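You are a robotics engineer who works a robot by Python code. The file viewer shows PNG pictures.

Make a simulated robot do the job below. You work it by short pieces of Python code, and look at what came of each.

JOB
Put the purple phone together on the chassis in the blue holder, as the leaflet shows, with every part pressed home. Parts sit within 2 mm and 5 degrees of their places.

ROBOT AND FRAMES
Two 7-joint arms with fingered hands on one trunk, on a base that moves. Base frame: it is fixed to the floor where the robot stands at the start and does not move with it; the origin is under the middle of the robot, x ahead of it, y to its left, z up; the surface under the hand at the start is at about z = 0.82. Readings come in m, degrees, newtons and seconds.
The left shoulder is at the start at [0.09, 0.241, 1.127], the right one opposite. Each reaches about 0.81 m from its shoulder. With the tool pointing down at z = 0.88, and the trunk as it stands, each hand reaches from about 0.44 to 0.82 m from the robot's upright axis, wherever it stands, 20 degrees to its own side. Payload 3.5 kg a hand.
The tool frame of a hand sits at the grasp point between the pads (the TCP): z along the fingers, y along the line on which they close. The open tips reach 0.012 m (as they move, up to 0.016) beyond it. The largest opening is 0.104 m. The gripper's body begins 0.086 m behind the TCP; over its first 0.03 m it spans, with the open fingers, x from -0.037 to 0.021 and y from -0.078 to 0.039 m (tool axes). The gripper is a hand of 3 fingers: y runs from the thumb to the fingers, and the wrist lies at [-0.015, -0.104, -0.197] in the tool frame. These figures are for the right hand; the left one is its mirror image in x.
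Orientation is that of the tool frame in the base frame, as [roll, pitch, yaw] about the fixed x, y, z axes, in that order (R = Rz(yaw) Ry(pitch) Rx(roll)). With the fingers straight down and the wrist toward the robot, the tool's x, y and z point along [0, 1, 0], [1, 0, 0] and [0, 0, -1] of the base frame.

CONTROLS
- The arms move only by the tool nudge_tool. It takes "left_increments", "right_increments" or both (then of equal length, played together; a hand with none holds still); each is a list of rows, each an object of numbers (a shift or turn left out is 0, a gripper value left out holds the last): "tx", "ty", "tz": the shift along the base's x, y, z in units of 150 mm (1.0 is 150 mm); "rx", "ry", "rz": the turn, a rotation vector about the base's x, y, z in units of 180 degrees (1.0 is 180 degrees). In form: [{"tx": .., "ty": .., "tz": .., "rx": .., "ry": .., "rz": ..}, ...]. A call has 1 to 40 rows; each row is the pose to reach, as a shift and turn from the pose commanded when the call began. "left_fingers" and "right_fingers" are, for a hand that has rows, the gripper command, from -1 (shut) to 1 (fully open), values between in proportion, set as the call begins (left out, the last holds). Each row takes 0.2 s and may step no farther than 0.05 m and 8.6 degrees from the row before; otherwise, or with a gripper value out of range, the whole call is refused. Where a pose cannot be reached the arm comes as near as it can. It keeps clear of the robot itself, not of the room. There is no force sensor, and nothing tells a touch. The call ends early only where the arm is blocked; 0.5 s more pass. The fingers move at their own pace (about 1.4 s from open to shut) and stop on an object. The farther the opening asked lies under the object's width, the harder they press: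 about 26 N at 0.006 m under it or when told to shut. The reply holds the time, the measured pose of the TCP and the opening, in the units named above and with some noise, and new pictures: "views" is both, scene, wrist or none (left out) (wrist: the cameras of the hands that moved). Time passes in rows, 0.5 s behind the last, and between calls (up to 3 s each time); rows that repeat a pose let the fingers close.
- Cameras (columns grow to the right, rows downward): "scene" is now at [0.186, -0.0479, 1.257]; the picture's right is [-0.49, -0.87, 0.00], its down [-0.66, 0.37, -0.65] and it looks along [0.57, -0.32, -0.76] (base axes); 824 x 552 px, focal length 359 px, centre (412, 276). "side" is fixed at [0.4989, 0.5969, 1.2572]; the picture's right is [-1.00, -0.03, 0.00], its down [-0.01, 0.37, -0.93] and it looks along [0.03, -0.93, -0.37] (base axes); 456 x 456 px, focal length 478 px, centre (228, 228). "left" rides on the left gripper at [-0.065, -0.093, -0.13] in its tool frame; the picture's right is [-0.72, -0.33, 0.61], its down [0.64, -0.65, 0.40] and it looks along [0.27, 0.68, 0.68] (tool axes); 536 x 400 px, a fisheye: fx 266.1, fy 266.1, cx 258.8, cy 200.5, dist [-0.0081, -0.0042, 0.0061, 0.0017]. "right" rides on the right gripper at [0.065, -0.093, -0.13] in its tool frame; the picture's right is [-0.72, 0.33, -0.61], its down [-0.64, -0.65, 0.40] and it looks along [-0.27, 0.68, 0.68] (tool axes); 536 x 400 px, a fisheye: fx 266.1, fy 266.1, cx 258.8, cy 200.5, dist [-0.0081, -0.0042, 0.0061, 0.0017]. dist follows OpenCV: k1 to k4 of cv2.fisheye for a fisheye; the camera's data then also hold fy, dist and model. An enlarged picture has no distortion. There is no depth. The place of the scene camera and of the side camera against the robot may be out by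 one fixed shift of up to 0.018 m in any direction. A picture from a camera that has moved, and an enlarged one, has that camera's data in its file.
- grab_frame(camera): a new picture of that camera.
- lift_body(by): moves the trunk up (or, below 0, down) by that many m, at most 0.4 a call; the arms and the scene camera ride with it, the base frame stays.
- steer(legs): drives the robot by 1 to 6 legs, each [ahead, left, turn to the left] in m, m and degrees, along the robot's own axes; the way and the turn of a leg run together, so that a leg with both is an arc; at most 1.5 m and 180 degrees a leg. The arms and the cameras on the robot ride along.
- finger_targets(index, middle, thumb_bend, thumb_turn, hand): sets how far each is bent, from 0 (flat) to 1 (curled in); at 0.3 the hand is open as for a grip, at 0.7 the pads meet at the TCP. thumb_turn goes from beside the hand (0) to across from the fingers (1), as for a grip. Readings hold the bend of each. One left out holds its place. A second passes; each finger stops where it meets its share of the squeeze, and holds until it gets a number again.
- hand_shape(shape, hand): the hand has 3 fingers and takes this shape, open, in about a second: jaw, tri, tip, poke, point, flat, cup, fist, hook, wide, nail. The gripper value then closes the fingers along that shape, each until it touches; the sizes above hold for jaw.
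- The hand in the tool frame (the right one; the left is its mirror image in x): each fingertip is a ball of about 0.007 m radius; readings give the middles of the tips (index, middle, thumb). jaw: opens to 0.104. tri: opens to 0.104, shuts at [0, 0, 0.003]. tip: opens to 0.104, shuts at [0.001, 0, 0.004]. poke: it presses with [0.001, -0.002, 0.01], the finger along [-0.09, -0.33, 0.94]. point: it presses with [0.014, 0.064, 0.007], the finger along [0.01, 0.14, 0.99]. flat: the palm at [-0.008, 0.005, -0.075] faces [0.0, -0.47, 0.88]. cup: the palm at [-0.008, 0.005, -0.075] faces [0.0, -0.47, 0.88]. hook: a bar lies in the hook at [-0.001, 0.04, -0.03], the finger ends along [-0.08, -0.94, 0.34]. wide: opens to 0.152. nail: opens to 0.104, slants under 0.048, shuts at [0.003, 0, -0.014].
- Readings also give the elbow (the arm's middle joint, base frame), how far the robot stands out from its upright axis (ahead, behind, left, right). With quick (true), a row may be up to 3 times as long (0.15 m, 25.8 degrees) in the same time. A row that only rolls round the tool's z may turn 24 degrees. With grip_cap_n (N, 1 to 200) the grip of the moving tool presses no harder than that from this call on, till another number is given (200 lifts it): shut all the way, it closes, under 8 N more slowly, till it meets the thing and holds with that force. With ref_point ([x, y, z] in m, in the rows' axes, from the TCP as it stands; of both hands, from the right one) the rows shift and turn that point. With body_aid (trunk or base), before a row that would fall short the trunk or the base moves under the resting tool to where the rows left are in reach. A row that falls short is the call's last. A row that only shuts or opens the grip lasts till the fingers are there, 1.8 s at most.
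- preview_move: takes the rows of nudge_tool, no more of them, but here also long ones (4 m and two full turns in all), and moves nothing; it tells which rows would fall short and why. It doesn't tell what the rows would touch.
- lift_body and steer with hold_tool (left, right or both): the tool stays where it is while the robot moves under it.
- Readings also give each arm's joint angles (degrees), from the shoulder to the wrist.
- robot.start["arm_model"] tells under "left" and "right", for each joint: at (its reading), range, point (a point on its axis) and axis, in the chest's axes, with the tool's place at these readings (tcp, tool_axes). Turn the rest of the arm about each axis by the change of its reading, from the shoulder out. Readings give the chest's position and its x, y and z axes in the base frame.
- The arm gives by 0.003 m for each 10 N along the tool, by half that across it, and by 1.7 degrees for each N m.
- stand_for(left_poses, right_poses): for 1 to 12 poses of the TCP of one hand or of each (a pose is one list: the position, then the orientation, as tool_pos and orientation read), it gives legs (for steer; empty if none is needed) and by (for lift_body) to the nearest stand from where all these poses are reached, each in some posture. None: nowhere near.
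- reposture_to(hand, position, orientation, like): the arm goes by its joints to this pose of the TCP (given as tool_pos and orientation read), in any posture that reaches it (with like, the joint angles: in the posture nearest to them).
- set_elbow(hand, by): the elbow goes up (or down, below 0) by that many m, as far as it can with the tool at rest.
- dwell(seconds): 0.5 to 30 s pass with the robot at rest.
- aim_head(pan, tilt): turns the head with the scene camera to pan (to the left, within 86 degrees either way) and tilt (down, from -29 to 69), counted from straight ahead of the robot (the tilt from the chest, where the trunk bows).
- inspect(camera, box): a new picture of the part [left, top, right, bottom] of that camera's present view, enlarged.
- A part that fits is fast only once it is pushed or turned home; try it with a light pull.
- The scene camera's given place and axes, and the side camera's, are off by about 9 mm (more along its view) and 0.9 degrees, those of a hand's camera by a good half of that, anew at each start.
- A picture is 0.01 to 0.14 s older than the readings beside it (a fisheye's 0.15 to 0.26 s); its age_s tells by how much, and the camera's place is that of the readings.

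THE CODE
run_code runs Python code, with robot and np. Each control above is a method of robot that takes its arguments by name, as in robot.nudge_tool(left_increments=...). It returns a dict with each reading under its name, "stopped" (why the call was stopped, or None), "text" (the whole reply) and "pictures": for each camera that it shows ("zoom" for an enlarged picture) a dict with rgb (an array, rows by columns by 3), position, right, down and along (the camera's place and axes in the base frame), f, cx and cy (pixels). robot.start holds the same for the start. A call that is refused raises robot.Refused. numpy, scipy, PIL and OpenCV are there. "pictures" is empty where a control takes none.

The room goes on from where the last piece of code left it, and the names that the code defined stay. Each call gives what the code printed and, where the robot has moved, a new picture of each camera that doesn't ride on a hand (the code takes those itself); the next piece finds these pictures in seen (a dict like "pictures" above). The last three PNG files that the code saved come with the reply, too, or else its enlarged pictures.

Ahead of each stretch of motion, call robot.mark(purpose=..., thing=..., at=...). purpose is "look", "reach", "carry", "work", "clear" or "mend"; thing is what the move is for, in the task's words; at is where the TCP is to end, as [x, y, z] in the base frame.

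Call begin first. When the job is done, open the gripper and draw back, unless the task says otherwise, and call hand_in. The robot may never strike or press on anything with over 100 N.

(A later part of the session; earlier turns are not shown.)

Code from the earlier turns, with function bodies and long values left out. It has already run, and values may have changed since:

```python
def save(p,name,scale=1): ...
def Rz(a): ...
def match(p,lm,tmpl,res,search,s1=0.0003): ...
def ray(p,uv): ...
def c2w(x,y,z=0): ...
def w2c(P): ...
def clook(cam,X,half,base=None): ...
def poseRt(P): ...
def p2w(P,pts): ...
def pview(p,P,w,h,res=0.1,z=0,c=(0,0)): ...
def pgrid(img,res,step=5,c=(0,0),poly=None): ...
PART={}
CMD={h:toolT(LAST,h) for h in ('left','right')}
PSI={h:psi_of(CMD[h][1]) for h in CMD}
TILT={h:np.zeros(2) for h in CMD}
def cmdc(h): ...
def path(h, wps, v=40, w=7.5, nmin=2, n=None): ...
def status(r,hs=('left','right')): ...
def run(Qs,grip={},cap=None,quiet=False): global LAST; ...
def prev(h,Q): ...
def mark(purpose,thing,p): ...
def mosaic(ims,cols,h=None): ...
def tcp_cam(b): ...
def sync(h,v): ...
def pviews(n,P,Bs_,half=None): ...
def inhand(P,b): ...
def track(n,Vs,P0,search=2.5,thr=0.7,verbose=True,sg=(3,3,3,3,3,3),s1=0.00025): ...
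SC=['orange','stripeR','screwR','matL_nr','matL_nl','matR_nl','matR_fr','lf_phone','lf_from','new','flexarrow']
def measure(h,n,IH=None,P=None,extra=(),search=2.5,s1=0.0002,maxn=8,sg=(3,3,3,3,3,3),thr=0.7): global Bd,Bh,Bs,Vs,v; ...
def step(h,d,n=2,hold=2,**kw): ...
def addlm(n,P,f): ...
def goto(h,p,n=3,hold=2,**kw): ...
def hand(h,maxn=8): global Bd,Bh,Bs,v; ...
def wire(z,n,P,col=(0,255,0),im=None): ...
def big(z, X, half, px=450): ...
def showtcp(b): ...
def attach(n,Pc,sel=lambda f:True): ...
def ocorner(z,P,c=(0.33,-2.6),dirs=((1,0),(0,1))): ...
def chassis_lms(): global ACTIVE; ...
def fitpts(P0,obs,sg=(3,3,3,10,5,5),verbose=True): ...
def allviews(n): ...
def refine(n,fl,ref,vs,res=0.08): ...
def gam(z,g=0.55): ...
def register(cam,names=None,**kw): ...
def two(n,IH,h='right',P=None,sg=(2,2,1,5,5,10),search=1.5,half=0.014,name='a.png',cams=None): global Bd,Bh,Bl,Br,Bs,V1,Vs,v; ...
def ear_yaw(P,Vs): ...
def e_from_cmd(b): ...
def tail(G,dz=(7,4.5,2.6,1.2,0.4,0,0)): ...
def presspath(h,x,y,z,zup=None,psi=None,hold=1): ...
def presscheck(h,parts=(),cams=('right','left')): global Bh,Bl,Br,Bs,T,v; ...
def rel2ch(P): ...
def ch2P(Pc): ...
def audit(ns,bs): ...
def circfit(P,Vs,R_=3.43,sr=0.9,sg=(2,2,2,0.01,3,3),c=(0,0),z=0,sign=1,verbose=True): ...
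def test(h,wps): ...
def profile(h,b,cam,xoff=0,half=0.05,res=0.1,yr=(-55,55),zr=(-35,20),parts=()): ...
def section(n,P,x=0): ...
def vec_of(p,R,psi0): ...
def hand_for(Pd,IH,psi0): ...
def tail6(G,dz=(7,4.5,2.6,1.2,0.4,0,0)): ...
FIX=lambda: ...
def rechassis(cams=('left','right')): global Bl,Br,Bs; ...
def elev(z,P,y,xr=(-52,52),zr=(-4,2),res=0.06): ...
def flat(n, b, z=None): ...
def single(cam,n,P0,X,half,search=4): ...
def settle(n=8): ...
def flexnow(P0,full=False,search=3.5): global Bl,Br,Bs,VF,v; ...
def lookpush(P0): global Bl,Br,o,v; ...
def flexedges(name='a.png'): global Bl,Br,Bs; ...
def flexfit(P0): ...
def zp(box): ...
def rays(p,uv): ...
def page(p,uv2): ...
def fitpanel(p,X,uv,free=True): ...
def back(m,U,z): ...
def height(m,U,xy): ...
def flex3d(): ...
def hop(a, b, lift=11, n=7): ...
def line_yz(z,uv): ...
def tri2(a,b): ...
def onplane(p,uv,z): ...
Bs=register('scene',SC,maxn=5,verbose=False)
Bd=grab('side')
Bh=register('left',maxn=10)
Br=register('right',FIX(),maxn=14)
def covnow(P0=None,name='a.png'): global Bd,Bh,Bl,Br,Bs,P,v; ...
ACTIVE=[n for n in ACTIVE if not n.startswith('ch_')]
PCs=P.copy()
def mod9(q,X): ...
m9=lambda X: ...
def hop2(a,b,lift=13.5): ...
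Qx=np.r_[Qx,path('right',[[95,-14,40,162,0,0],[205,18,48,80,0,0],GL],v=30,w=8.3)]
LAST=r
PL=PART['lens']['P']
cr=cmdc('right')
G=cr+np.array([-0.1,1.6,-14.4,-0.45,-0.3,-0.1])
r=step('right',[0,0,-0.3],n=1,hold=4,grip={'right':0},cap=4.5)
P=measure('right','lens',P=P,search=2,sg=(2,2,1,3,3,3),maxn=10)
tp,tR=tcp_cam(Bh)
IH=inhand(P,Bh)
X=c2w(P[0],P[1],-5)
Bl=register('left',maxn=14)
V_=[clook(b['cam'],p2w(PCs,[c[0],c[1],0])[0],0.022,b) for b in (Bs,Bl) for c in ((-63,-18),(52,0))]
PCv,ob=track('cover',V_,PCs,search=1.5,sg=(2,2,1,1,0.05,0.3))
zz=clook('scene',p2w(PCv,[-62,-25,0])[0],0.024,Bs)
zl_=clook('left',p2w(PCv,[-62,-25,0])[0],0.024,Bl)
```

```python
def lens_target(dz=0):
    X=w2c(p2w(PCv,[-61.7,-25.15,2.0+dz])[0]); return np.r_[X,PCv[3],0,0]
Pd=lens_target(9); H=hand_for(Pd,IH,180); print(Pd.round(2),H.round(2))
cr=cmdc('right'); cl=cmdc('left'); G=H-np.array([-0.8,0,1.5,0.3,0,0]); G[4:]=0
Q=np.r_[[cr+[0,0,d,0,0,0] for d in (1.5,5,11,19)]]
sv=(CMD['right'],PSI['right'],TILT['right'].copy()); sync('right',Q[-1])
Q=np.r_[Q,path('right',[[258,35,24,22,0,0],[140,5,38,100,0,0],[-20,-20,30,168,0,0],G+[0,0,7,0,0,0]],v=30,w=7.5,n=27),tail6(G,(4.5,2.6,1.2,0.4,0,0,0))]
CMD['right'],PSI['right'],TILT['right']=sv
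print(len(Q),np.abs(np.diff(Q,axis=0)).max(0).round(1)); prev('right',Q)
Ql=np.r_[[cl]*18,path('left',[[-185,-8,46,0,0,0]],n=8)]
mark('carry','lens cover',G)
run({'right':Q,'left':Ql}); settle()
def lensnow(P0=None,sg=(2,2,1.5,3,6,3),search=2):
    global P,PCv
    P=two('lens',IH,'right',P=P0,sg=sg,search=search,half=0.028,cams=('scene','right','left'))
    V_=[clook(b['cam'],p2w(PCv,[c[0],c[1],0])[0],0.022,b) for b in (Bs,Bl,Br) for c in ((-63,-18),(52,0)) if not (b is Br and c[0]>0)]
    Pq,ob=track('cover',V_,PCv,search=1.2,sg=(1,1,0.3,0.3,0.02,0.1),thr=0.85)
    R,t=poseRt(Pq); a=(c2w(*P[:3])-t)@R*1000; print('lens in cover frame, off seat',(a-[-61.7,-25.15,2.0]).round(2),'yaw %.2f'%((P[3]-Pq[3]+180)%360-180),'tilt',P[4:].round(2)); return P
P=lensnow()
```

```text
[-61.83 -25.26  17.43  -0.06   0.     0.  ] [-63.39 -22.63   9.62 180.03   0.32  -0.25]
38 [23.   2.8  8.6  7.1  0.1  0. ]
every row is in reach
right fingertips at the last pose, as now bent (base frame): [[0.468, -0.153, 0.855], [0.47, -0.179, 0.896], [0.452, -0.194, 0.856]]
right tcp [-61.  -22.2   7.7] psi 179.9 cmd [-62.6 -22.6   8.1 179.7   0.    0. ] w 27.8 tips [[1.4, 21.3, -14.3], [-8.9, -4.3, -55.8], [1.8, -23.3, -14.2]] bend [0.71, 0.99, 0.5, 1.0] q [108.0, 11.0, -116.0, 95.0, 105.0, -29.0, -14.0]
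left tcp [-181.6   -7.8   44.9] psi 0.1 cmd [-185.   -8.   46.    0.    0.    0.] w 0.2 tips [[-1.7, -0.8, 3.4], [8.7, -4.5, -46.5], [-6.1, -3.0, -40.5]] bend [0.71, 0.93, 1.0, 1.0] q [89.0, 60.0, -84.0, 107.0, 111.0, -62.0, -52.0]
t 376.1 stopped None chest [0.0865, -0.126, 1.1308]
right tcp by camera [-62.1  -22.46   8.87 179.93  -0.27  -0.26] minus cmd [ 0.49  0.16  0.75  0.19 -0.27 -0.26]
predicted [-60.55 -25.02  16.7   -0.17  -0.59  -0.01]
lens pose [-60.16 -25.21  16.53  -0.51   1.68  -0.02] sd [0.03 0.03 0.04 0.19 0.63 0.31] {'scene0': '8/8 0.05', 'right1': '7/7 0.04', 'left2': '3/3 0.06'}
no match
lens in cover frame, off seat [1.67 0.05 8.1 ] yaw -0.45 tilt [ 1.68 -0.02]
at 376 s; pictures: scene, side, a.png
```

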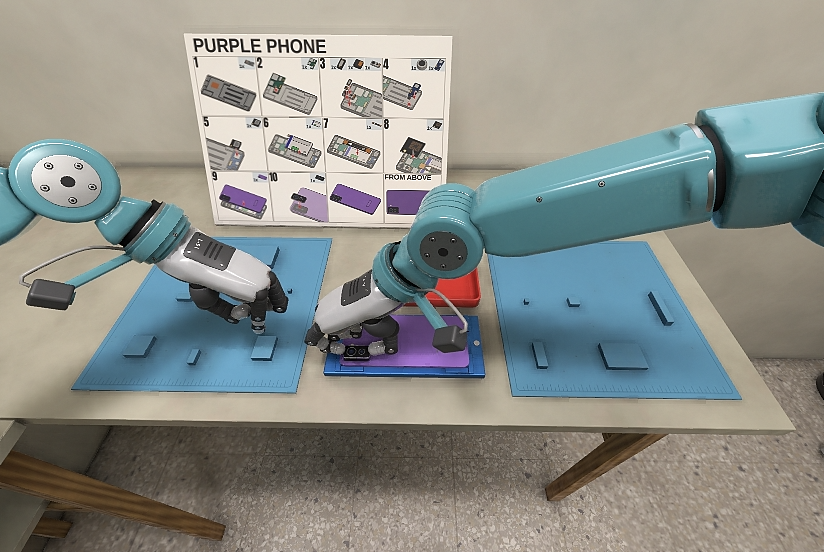

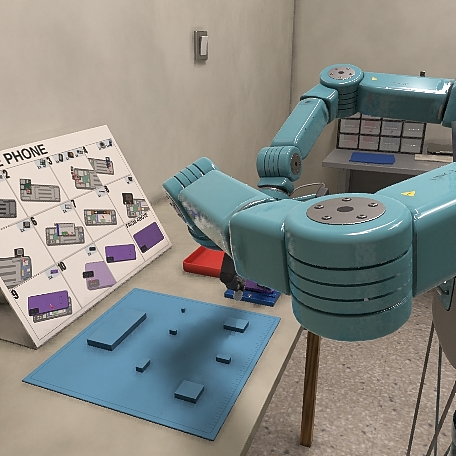

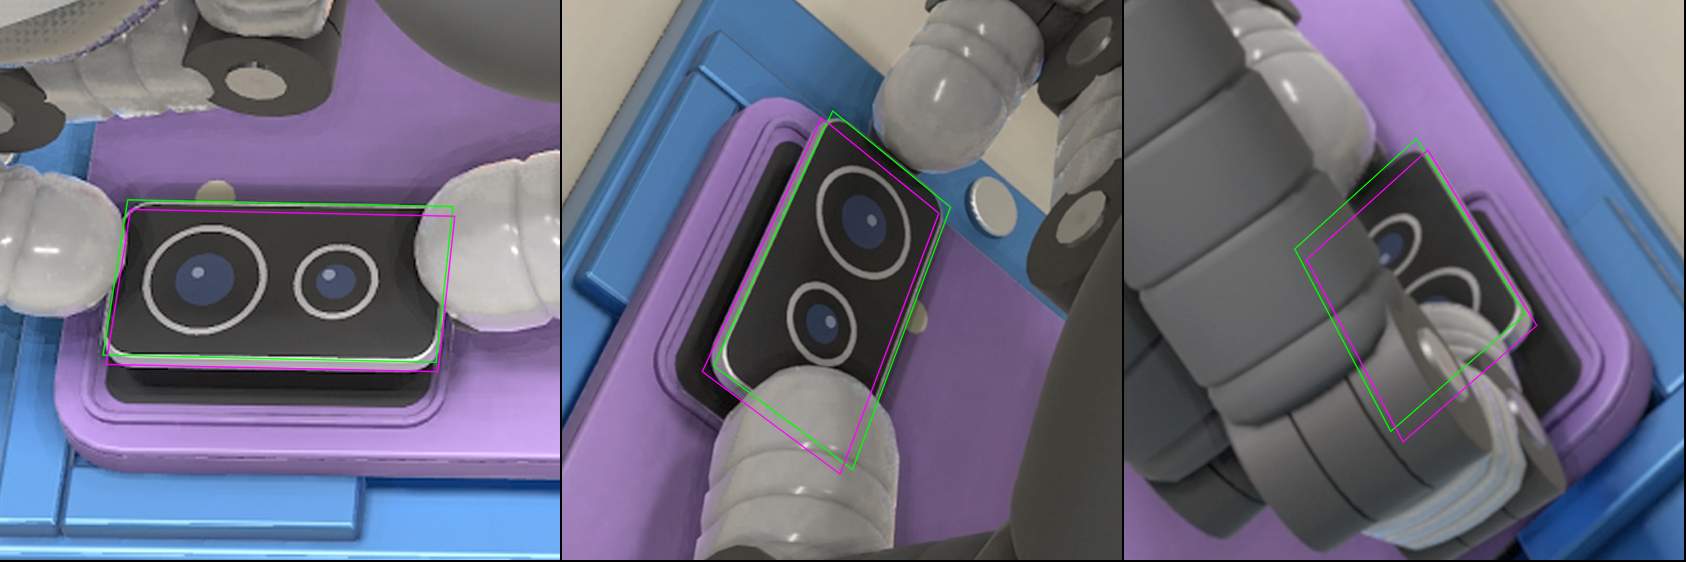

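```python
IH=inhand(P,Bh); G=cmdc('right')+np.array([-1.6,-0.05,-6.5,0.4,-0.8,0])
run({'right':np.r_[path('right',[G+[0,0,4,0,0,0]],n=3),tail6(G,(2.4,1.1,0.3,0,0,0))]},quiet=True); settle()
P=lensnow()
```

```text
right tcp by camera [-63.81 -23.25   2.76 180.41  -0.76  -0.35] minus cmd [ 0.37 -0.58  1.14  0.28  0.04 -0.35]
predicted [-61.87 -25.92  10.45  -0.02   1.2   -0.11]
lens pose [-63.22 -26.29  10.01  -2.03   0.64  -1.66] sd [0.03 0.03 0.05 0.2  0.75 0.32] {'scene0': '8/8 0.08', 'right1': '7/7 0.14', 'left2': '3/3 0.02'}
cover pose [-0.1  -0.14  6.56 -0.07 -0.05 -0.03] sd [0.12 0.36 0.2  0.28 0.02 0.1 ] {'scene0': '1/1 0.07', 'scene1': '0/0 0.00', 'left2': '0/0 0.00', 'left3': '0/0 0.00', 'right4': '1/1 0.08'}
lens in cover frame, off seat [-1.38 -1.08  1.45] yaw -1.96 tilt [ 0.64 -1.66]
at 378 s; pictures: scene, side, a.png
```

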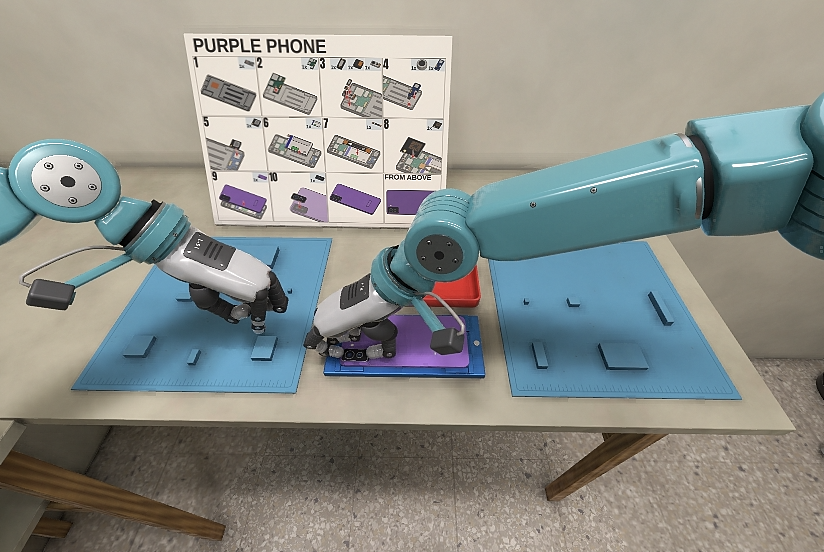

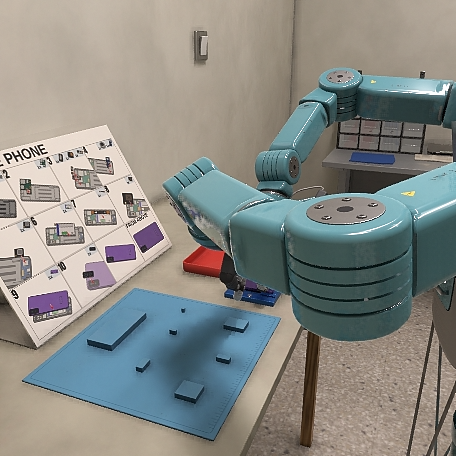

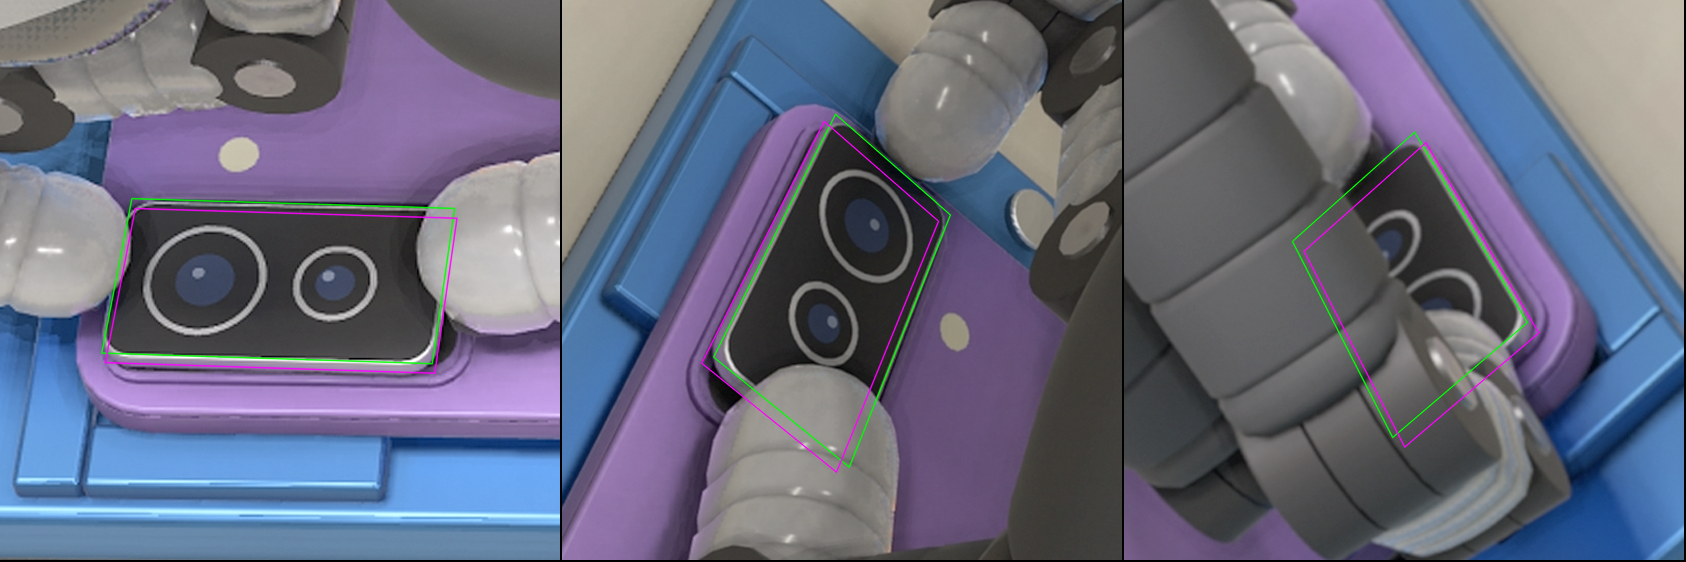

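```python
print(LAST['right_fingertips'],LAST['right_grip_width'])
settle(); P=lensnow(P)
IH=inhand(P,Bh); tgt=lens_target(1.3); d=np.r_[tgt[:2]-P[:2],0,0.8*(tgt[3]-P[3])]; print(d.round(2))
r=step('right',d,n=3,hold=3); settle(); status(r,['right'])
P=lensnow()
```

```text
[[0.0026, 0.0207, -0.0125], [-0.0089, -0.0043, -0.0558], [0.0032, -0.0219, -0.0148]] 0.0279
right tcp by camera [-63.81 -23.28   2.77 180.4   -0.76  -0.35] minus cmd [ 0.38 -0.61  1.15  0.27  0.04 -0.35]
lens pose [-63.23 -26.3   10.    -2.17   0.29  -1.83] sd [0.03 0.03 0.05 0.19 0.73 0.32] {'scene0': '8/8 0.07', 'right1': '7/7 0.11', 'left2': '3/3 0.04'}
cover pose [-0.1  -0.15  6.57 -0.07 -0.05 -0.03] sd [0.11 0.36 0.2  0.28 0.02 0.1 ] {'scene0': '1/1 0.06', 'scene1': '0/0 0.00', 'left2': '0/0 0.00', 'left3': '0/0 0.00', 'right4': '1/1 0.07'}
lens in cover frame, off seat [-1.4  -1.07  1.44] yaw -2.10 tilt [ 0.29 -1.83]
[1.4  1.03 0.   1.69]
right tcp [-62.1 -23.2   0.3] psi 181.9 cmd [-62.8 -21.6   1.6 181.8  -0.8   0. ] w 28.4 tips [[2.6, 20.7, -12.5], [-8.9, -4.3, -55.8], [2.0, -21.8, -14.8]] bend [0.71, 0.99, 0.5, 1.0] q [105.0, 11.0, -114.0, 93.0, 107.0, -32.0, -20.0]
t 379.3 stopped None chest [0.0865, -0.126, 1.1308]
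right tcp by camera [-62.12 -22.55   2.18 182.03  -1.12  -0.34] minus cmd [ 0.66 -0.9   0.56  0.21 -0.32 -0.34]
predicted [-61.46 -25.5    9.43  -0.53  -0.07  -1.8 ]
lens pose [-61.01 -25.49  10.01   0.8    0.47  -1.42] sd [0.03 0.04 0.07 0.19 0.64 0.33] {'scene0': '8/8 0.04', 'right1': '7/7 0.03', 'left2': '2/2 0.22'}
cover pose [-0.1  -0.18  6.5  -0.06 -0.05 -0.04] sd [0.11 0.36 0.19 0.28 0.02 0.09] {'scene0': '1/1 0.01', 'scene1': '0/0 0.00', 'left2': '0/0 0.00', 'left3': '0/0 0.00', 'right4': '1/1 0.01'}
lens in cover frame, off seat [ 0.82 -0.23  1.53] yaw 0.87 tilt [ 0.47 -1.42]
at 379 s; pictures: scene, side, a.png
```

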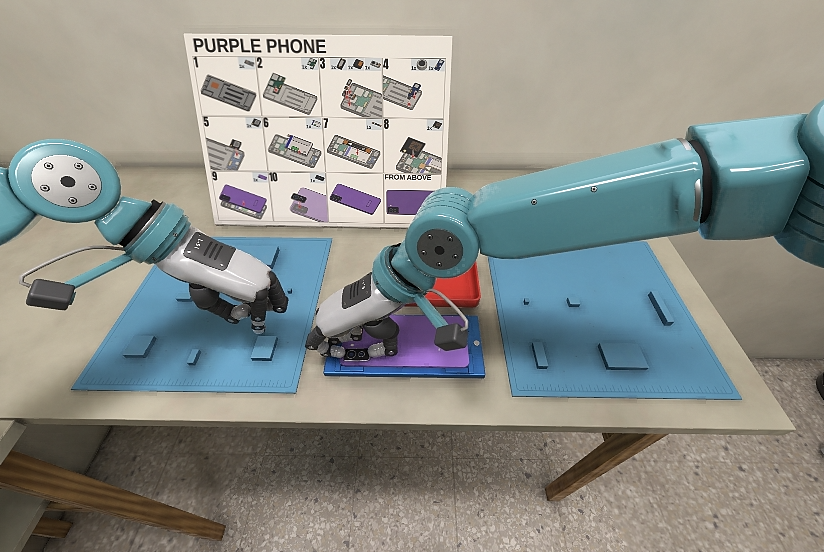

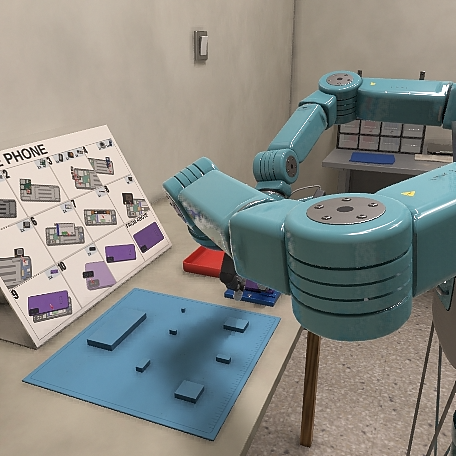

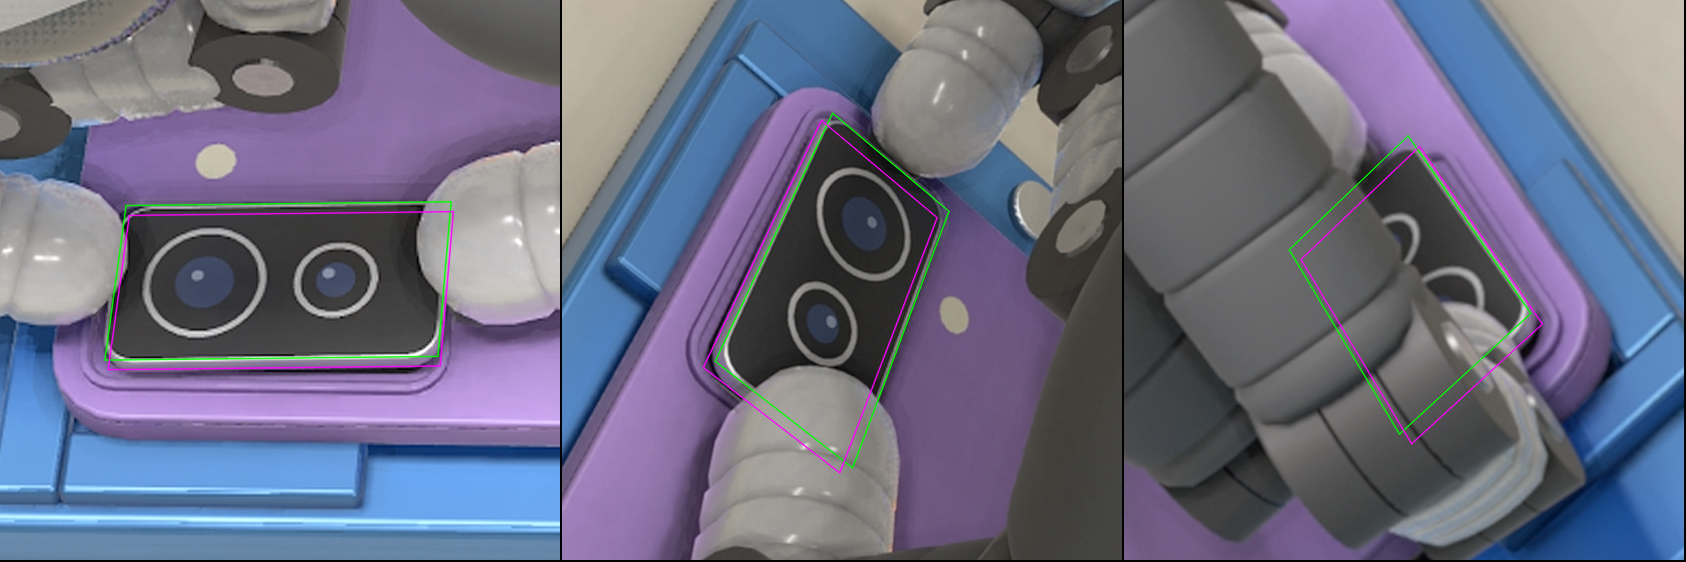

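```python
IH=inhand(P,Bh)
r=step('right',[-0.65,0.15,-0.9,-0.5],n=2,hold=3); settle()
P=lensnow()
```

```text
right tcp by camera [-62.84 -21.93   1.84 181.5   -0.96  -0.33] minus cmd [ 0.6  -0.44  1.12  0.18 -0.16 -0.33]
predicted [-61.75 -24.91   9.67   0.27   0.63  -1.42]
lens pose [-61.8  -24.9    9.53   0.41   1.04  -0.5 ] sd [0.03 0.03 0.06 0.2  0.75 0.35] {'scene0': '8/8 0.06', 'right1': '7/7 0.11', 'left2': '2/2 0.10'}
cover pose [-0.04 -0.28  6.54 -0.05 -0.05 -0.03] sd [0.11 0.36 0.19 0.28 0.02 0.1 ] {'scene0': '1/1 0.04', 'scene1': '0/0 0.00', 'left2': '0/0 0.00', 'left3': '0/0 0.00', 'right4': '1/1 0.05'}
lens in cover frame, off seat [-0.04  0.47  1.01] yaw 0.46 tilt [ 1.04 -0.5 ]
at 380 s; pictures: scene, side, a.png
```

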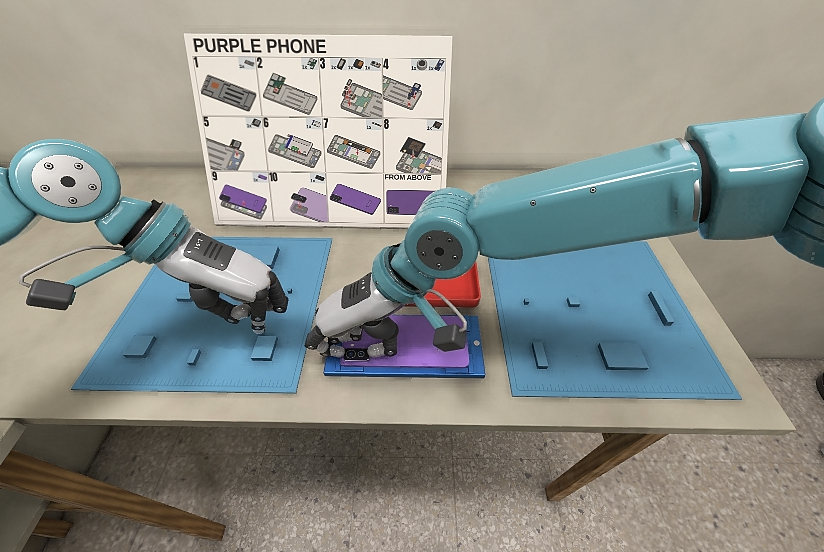

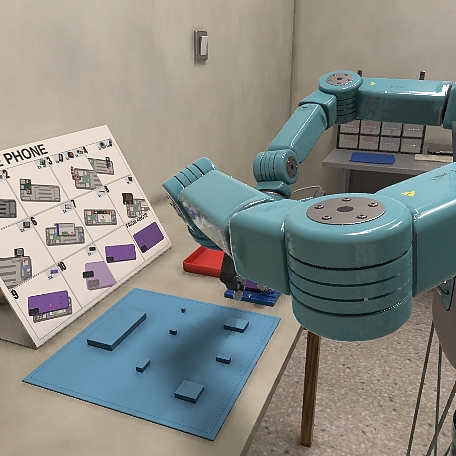

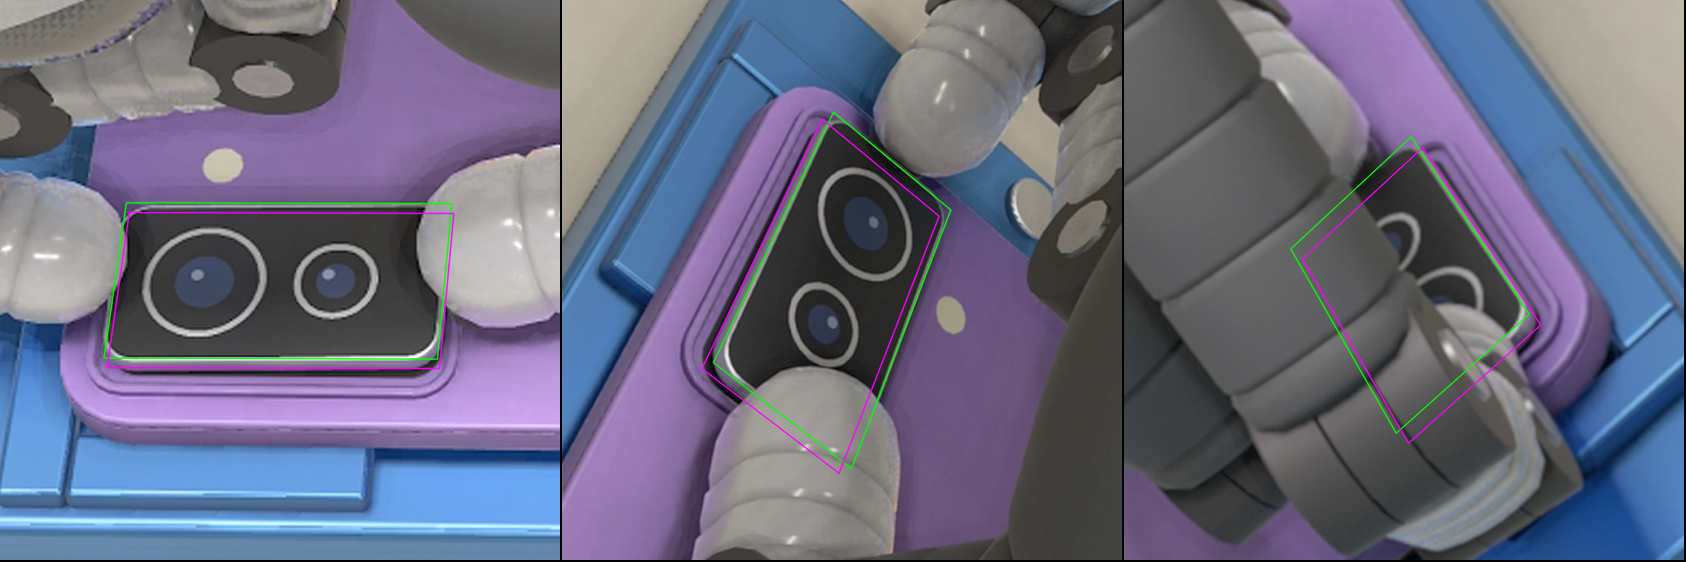

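```python
IH=inhand(P,Bh)
r=step('right',[0,-0.3,-0.6,-0.2],n=2,hold=2); settle()
P=lensnow()
off=P[:3]-lens_target()[:3]; print(off.round(2))
if abs(off[0])<0.55 and abs(off[1])<0.5:
    mark('clear','lens cover',cmdc('right'))
    r=step('right',[0,0,0],n=1,hold=1,grip={'right':34}); status(r,['right']); settle()
    P=lensnow(lens_target(0.1),sg=(2,2,1,3,3,3))
```

```text
right tcp by camera [-63.9  -23.     0.21 181.45  -1.23  -0.1 ] minus cmd [-0.47 -1.2   0.09  0.33 -0.43 -0.1 ]
predicted [-62.84 -25.93   7.91   0.36   0.78  -0.27]
lens pose [-61.48 -26.28  10.09   0.34   1.09  -1.25] sd [0.05 0.1  0.17 0.34 1.02 0.6 ] {'scene0': '8/8 0.03', 'right1': '0/5 0.43', 'left2': '0/0 0.00'}
cover pose [-0.17 -0.97  6.42  0.02 -0.05 -0.05] sd [0.27 0.38 0.29 0.28 0.02 0.1 ] {'scene0': '0/0 0.00', 'scene1': '0/0 0.00', 'left2': '0/0 0.00', 'left3': '0/0 0.00', 'right4': '1/1 0.01'}
lens in cover frame, off seat [ 0.39 -0.13  1.7 ] yaw 0.31 tilt [ 1.09 -1.25]
[ 0.35 -1.01  1.66]
at 381 s; pictures: scene, side, a.png
```

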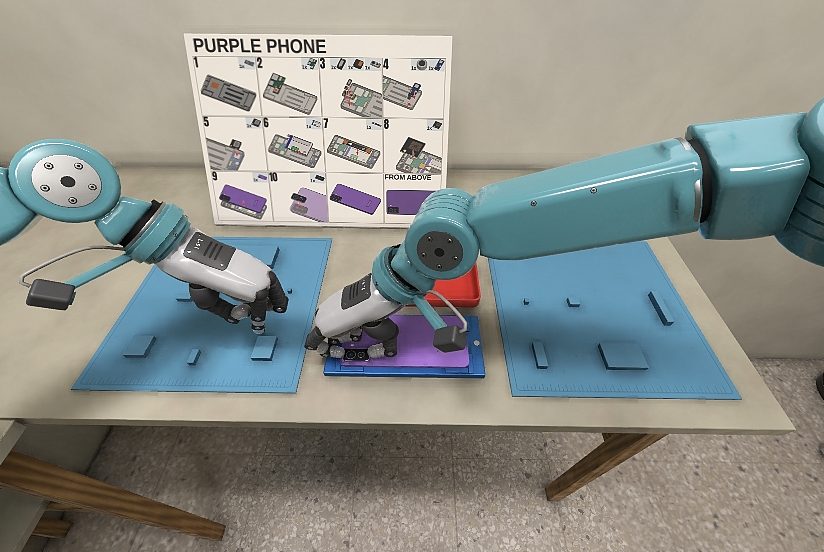

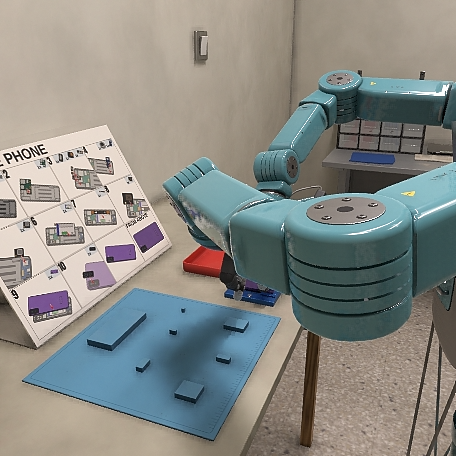

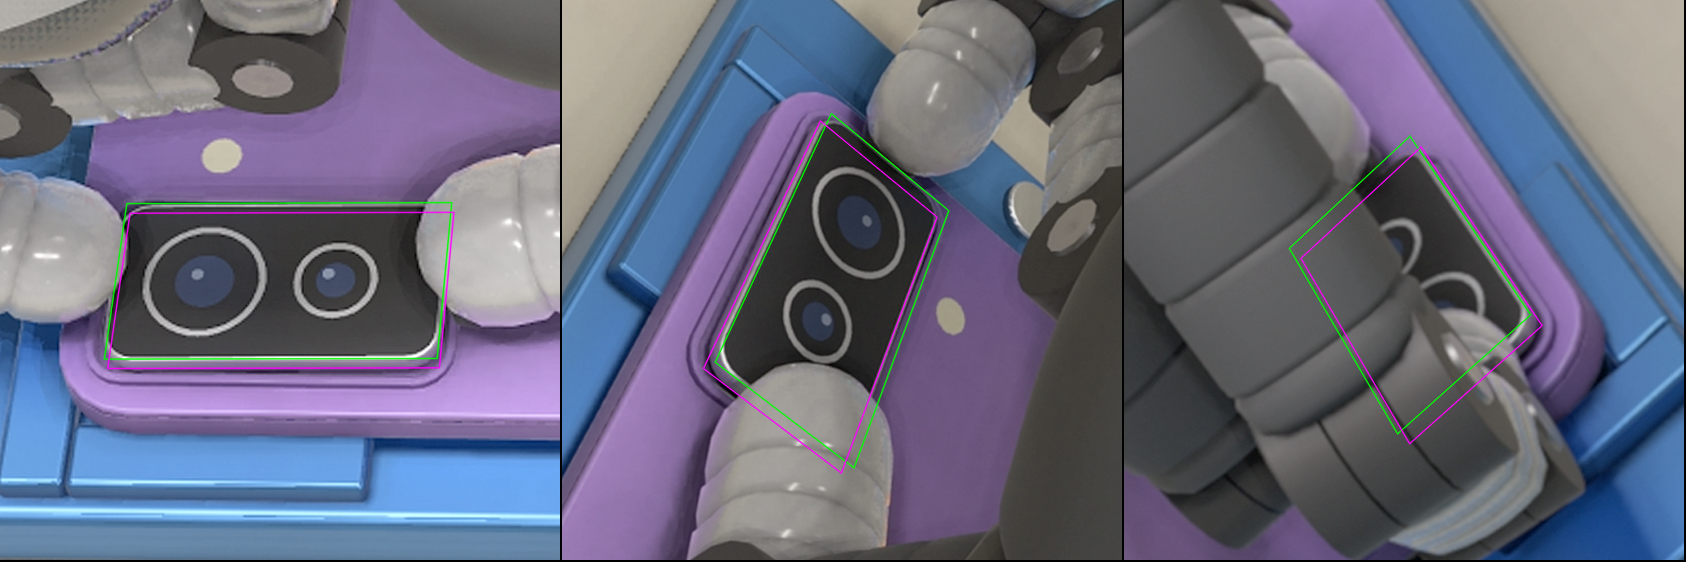

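```python
settle()
Br=register('right',maxn=14); Bl=register('left',maxn=14); Bs=register('scene',SC,maxn=5)
v=showtcp(Br)
P0=lens_target(0.6)
for bs in ([Bs,Br],[Bs,Bl],[Bs,Br,Bl]):
    Pq,ob=track('lens',pviews('lens',P0,bs),P0,search=2,sg=(2,2,1.5,3,3,3)); print((Pq-lens_target()).round(2))
ims=[]
for b in (Bs,Br,Bl):
    z_=clook(b['cam'],p2w(PCv,[-62,-22,0])[0],0.028,b)
    ims.append(pgrid(gam(dict(rgb=pview(z_,PCv,48,34,0.055,z=0,c=(-61.7,-22))),0.7)['rgb'],0.055,2,c=(-61.7,-22),poly=[(-78.2,-33.7),(-45.2,-33.7),(-45.2,-16.6),(-78.2,-16.6)]))
save(mosaic(ims,2),'a.png')
```

```text
right reg n 7 of 11 med 0.06 max 0.16 e [0.21 0.08 0.16] [-0.1  1.1  1.2] 
left reg n 15 of 21 med 0.09 max 0.29 e [0.01 0.05 0.02] [-1.6 -0.5  0.8] 
scene reg n 5 of 5 med 0.01 max 0.02 e [ 0.01 -0.   -0.  ] [ 1.5 -1.   1. ] 
right tcp by camera [-63.83 -22.98   0.28 181.46  -1.23  -0.11] minus cmd [-0.4  -1.19  0.15  0.34 -0.43 -0.11]
lens pose [-61.47 -26.28  10.13   0.25   0.95  -1.35] sd [0.05 0.11 0.19 0.34 0.98 0.62] {'scene0': '8/8 0.03', 'right1': '0/4 0.47'}
[ 0.36 -1.02  1.7   0.31  0.95 -1.35]
lens pose [-61.58 -25.94   9.5    0.46   0.92  -0.8 ] sd [0.03 0.05 0.08 0.29 0.93 0.54] {'scene0': '8/8 0.04', 'left1': '2/2 0.12'}
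[ 0.24 -0.67  1.07  0.52  0.92 -0.8 ]
lens pose [-61.58 -25.97   9.52   0.44   1.03  -0.74] sd [0.03 0.05 0.08 0.28 0.92 0.5 ] {'scene0': '8/8 0.04', 'right1': '0/3 0.55', 'left2': '2/2 0.09'}
[ 0.24 -0.71  1.1   0.5   1.03 -0.74]
at 381 s; pictures: a.png
```

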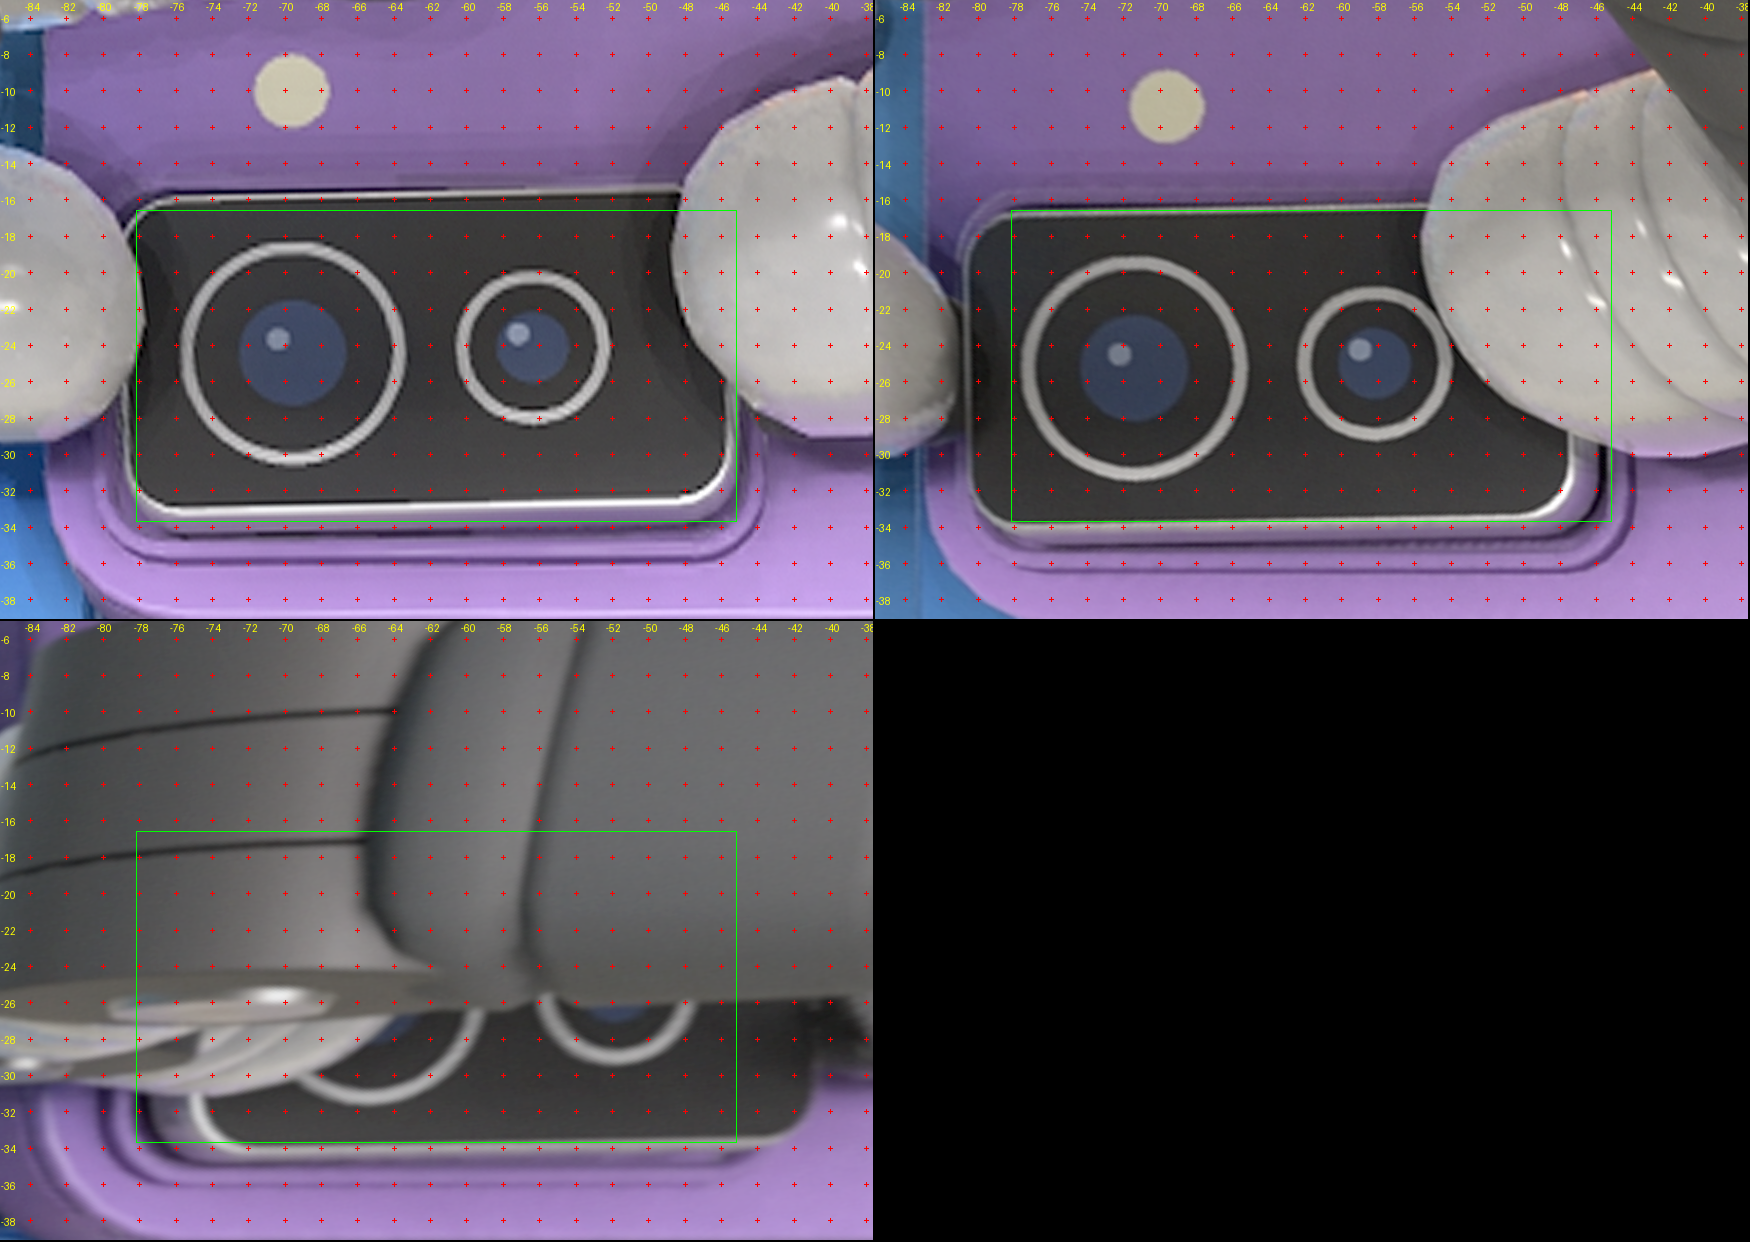

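```python
def lensrel():
    # lens against the cover's flash dot, each camera on its own, then together
    global Br,Bl,Bs
    Br=register('right',maxn=14,verbose=False); Bl=register('left',maxn=14,verbose=False); Bs=register('scene',SC,maxn=5,verbose=False); showtcp(Br)
    P0=lens_target(0.8); out=[]; ims=[]
    for b in (Bs,Br):
        z_=clook(b['cam'],p2w(PCv,[-62,-22,0])[0],0.028,b)
        f=PART['cover']['F'][0]; R,t=poseRt(PCv); X=p2w(PCv,f['p'])[0]; uv,sc,_=match(z_,dict(X=X,R=R),f['t'],f['res'],0.002,0.00025)
        d=ray(z_,uv)[0]; Xd=z_['position']+d*(X[2]-z_['position'][2])/d[2]; z2=dict(z_); z2['position']=z_['position']-(Xd-X); out.append(z2); print(b['cam'],'dot off',(w2c(Xd)-w2c(X)).round(2),round(sc,2))
        ims.append(pgrid(gam(dict(rgb=pview(z2,PCv,48,34,0.055,z=0,c=(-61.7,-22))),0.7)['rgb'],0.055,2,c=(-61.7,-22),poly=[(-78.2,-33.7),(-45.2,-33.7),(-45.2,-16.6),(-78.2,-16.6)]))
    Pq,ob=track('lens',out,P0,search=2,sg=(2,2,1.5,3,3,3)); o=Pq-lens_target(); print('off seat',o.round(2)); save(mosaic(ims,2),'a.png'); return o
o=lensrel()
r=step('right',[-0.2,0.55,0.3,-0.2],n=2,hold=3); settle()
o=lensrel()
```

```text
right tcp by camera [-63.88 -22.97   0.23 181.46  -1.23  -0.1 ] minus cmd [-0.45 -1.17  0.1   0.34 -0.43 -0.1 ]
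scene dot off [-0.01 -0.07  0.  ] 0.98
right dot off [-0.02 -0.96  0.  ] 0.99
lens pose [-61.64 -25.77   9.51  -0.2    0.24  -1.37] sd [0.05 0.06 0.1  0.25 0.83 0.44] {'scene0': '8/8 0.11', 'right1': '7/7 0.14'}
off seat [ 0.18 -0.51  1.08 -0.13  0.24 -1.37]
right tcp by camera [-63.5  -22.23   1.98 181.01  -1.02  -0.36] minus cmd [ 0.14 -0.98  1.56  0.09 -0.22 -0.36]
scene dot off [-0.06 -0.    0.  ] 0.98
right dot off [-0.15  0.03  0.  ] 0.98
lens pose [-62.56 -25.08   9.49  -0.12   0.68  -1.05] sd [0.04 0.05 0.08 0.2  0.64 0.34] {'scene0': '8/8 0.03', 'right1': '7/7 0.03'}
off seat [-0.74  0.19  1.06 -0.06  0.68 -1.05]
at 382 s; pictures: scene, side, a.png
```

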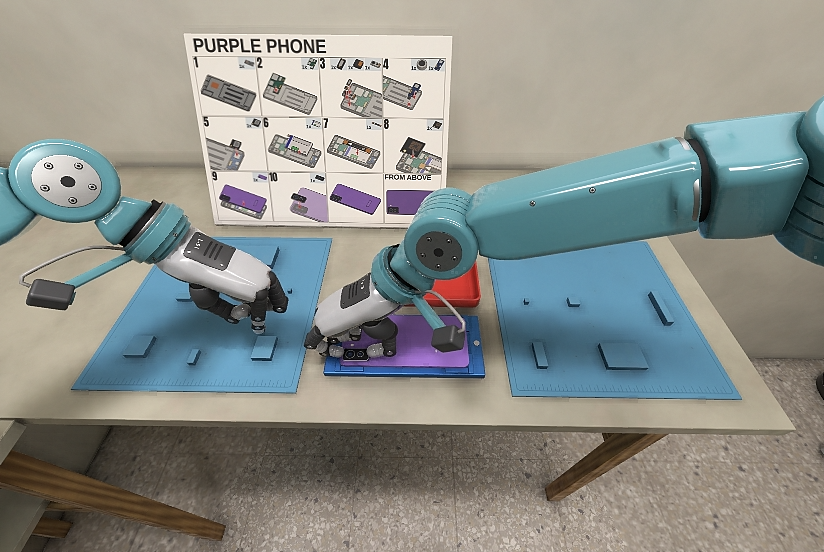

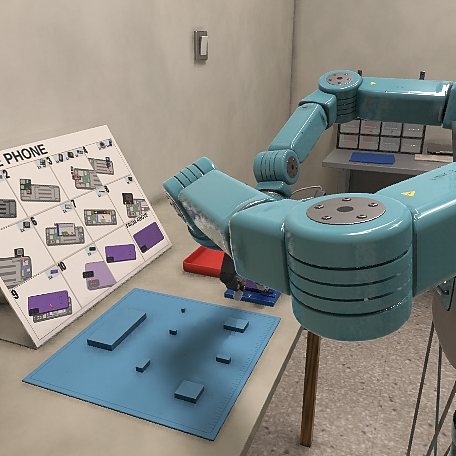

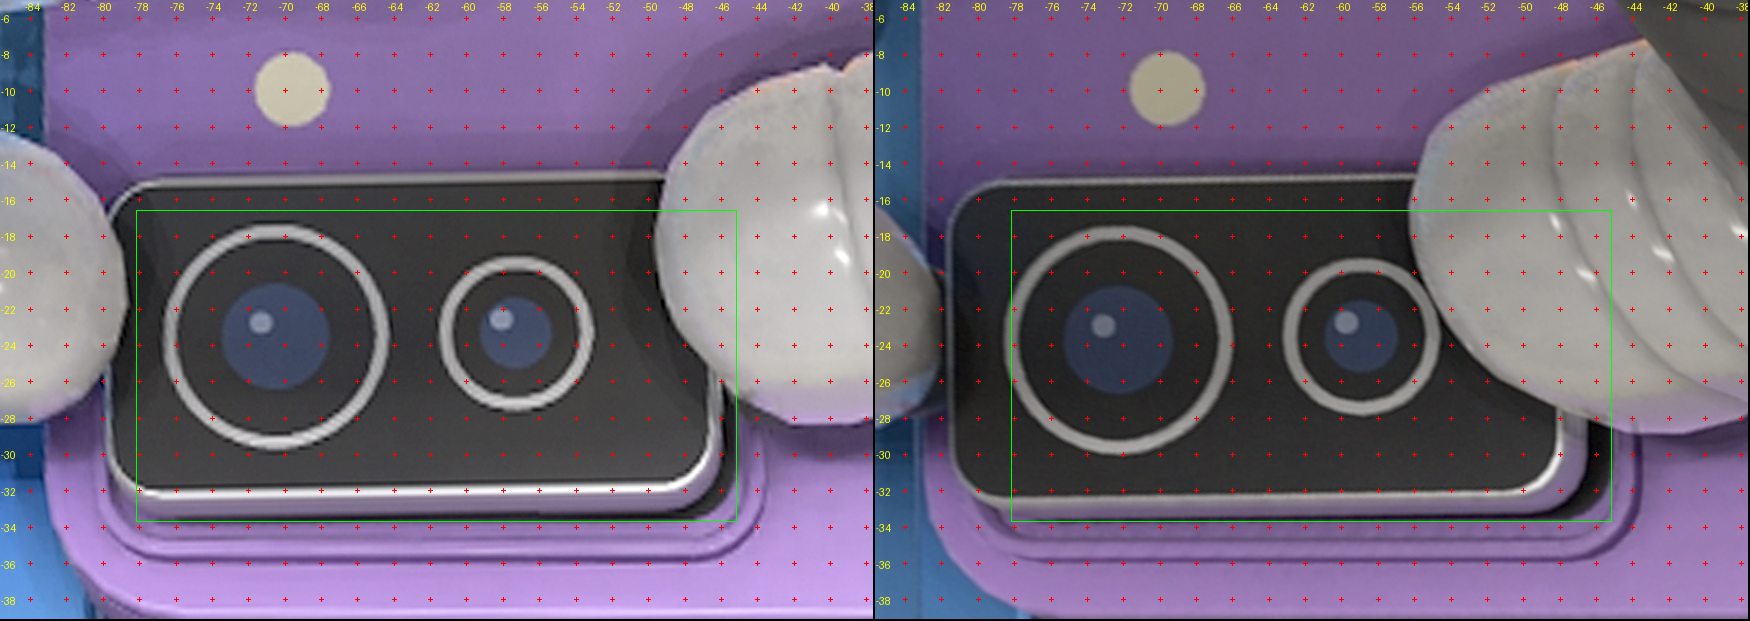

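```python
r=step('right',[0.45,0,-0.2],n=1,hold=2); settle()
o=lensrel()
if abs(o[0])<0.8 and abs(o[1])<0.55:
    mark('clear','lens cover',cmdc('right'))
    r=step('right',[0,0,0],n=1,hold=1,grip={'right':34}); status(r,['right']); settle()
    o=lensrel()
```

```text
right tcp by camera [-63.71 -22.24   1.96 181.03  -1.01  -0.34] minus cmd [-0.52 -1.    1.74  0.11 -0.21 -0.34]
scene dot off [-0.06  0.    0.  ] 0.98
right dot off [-0.17  0.06  0.  ] 0.98
lens pose [-62.68 -25.15   9.57  -0.13   0.71  -0.99] sd [0.04 0.05 0.08 0.2  0.64 0.34] {'scene0': '8/8 0.03', 'right1': '7/7 0.03'}
off seat [-0.85  0.12  1.14 -0.07  0.71 -0.99]
at 383 s; pictures: scene, side, a.png
```

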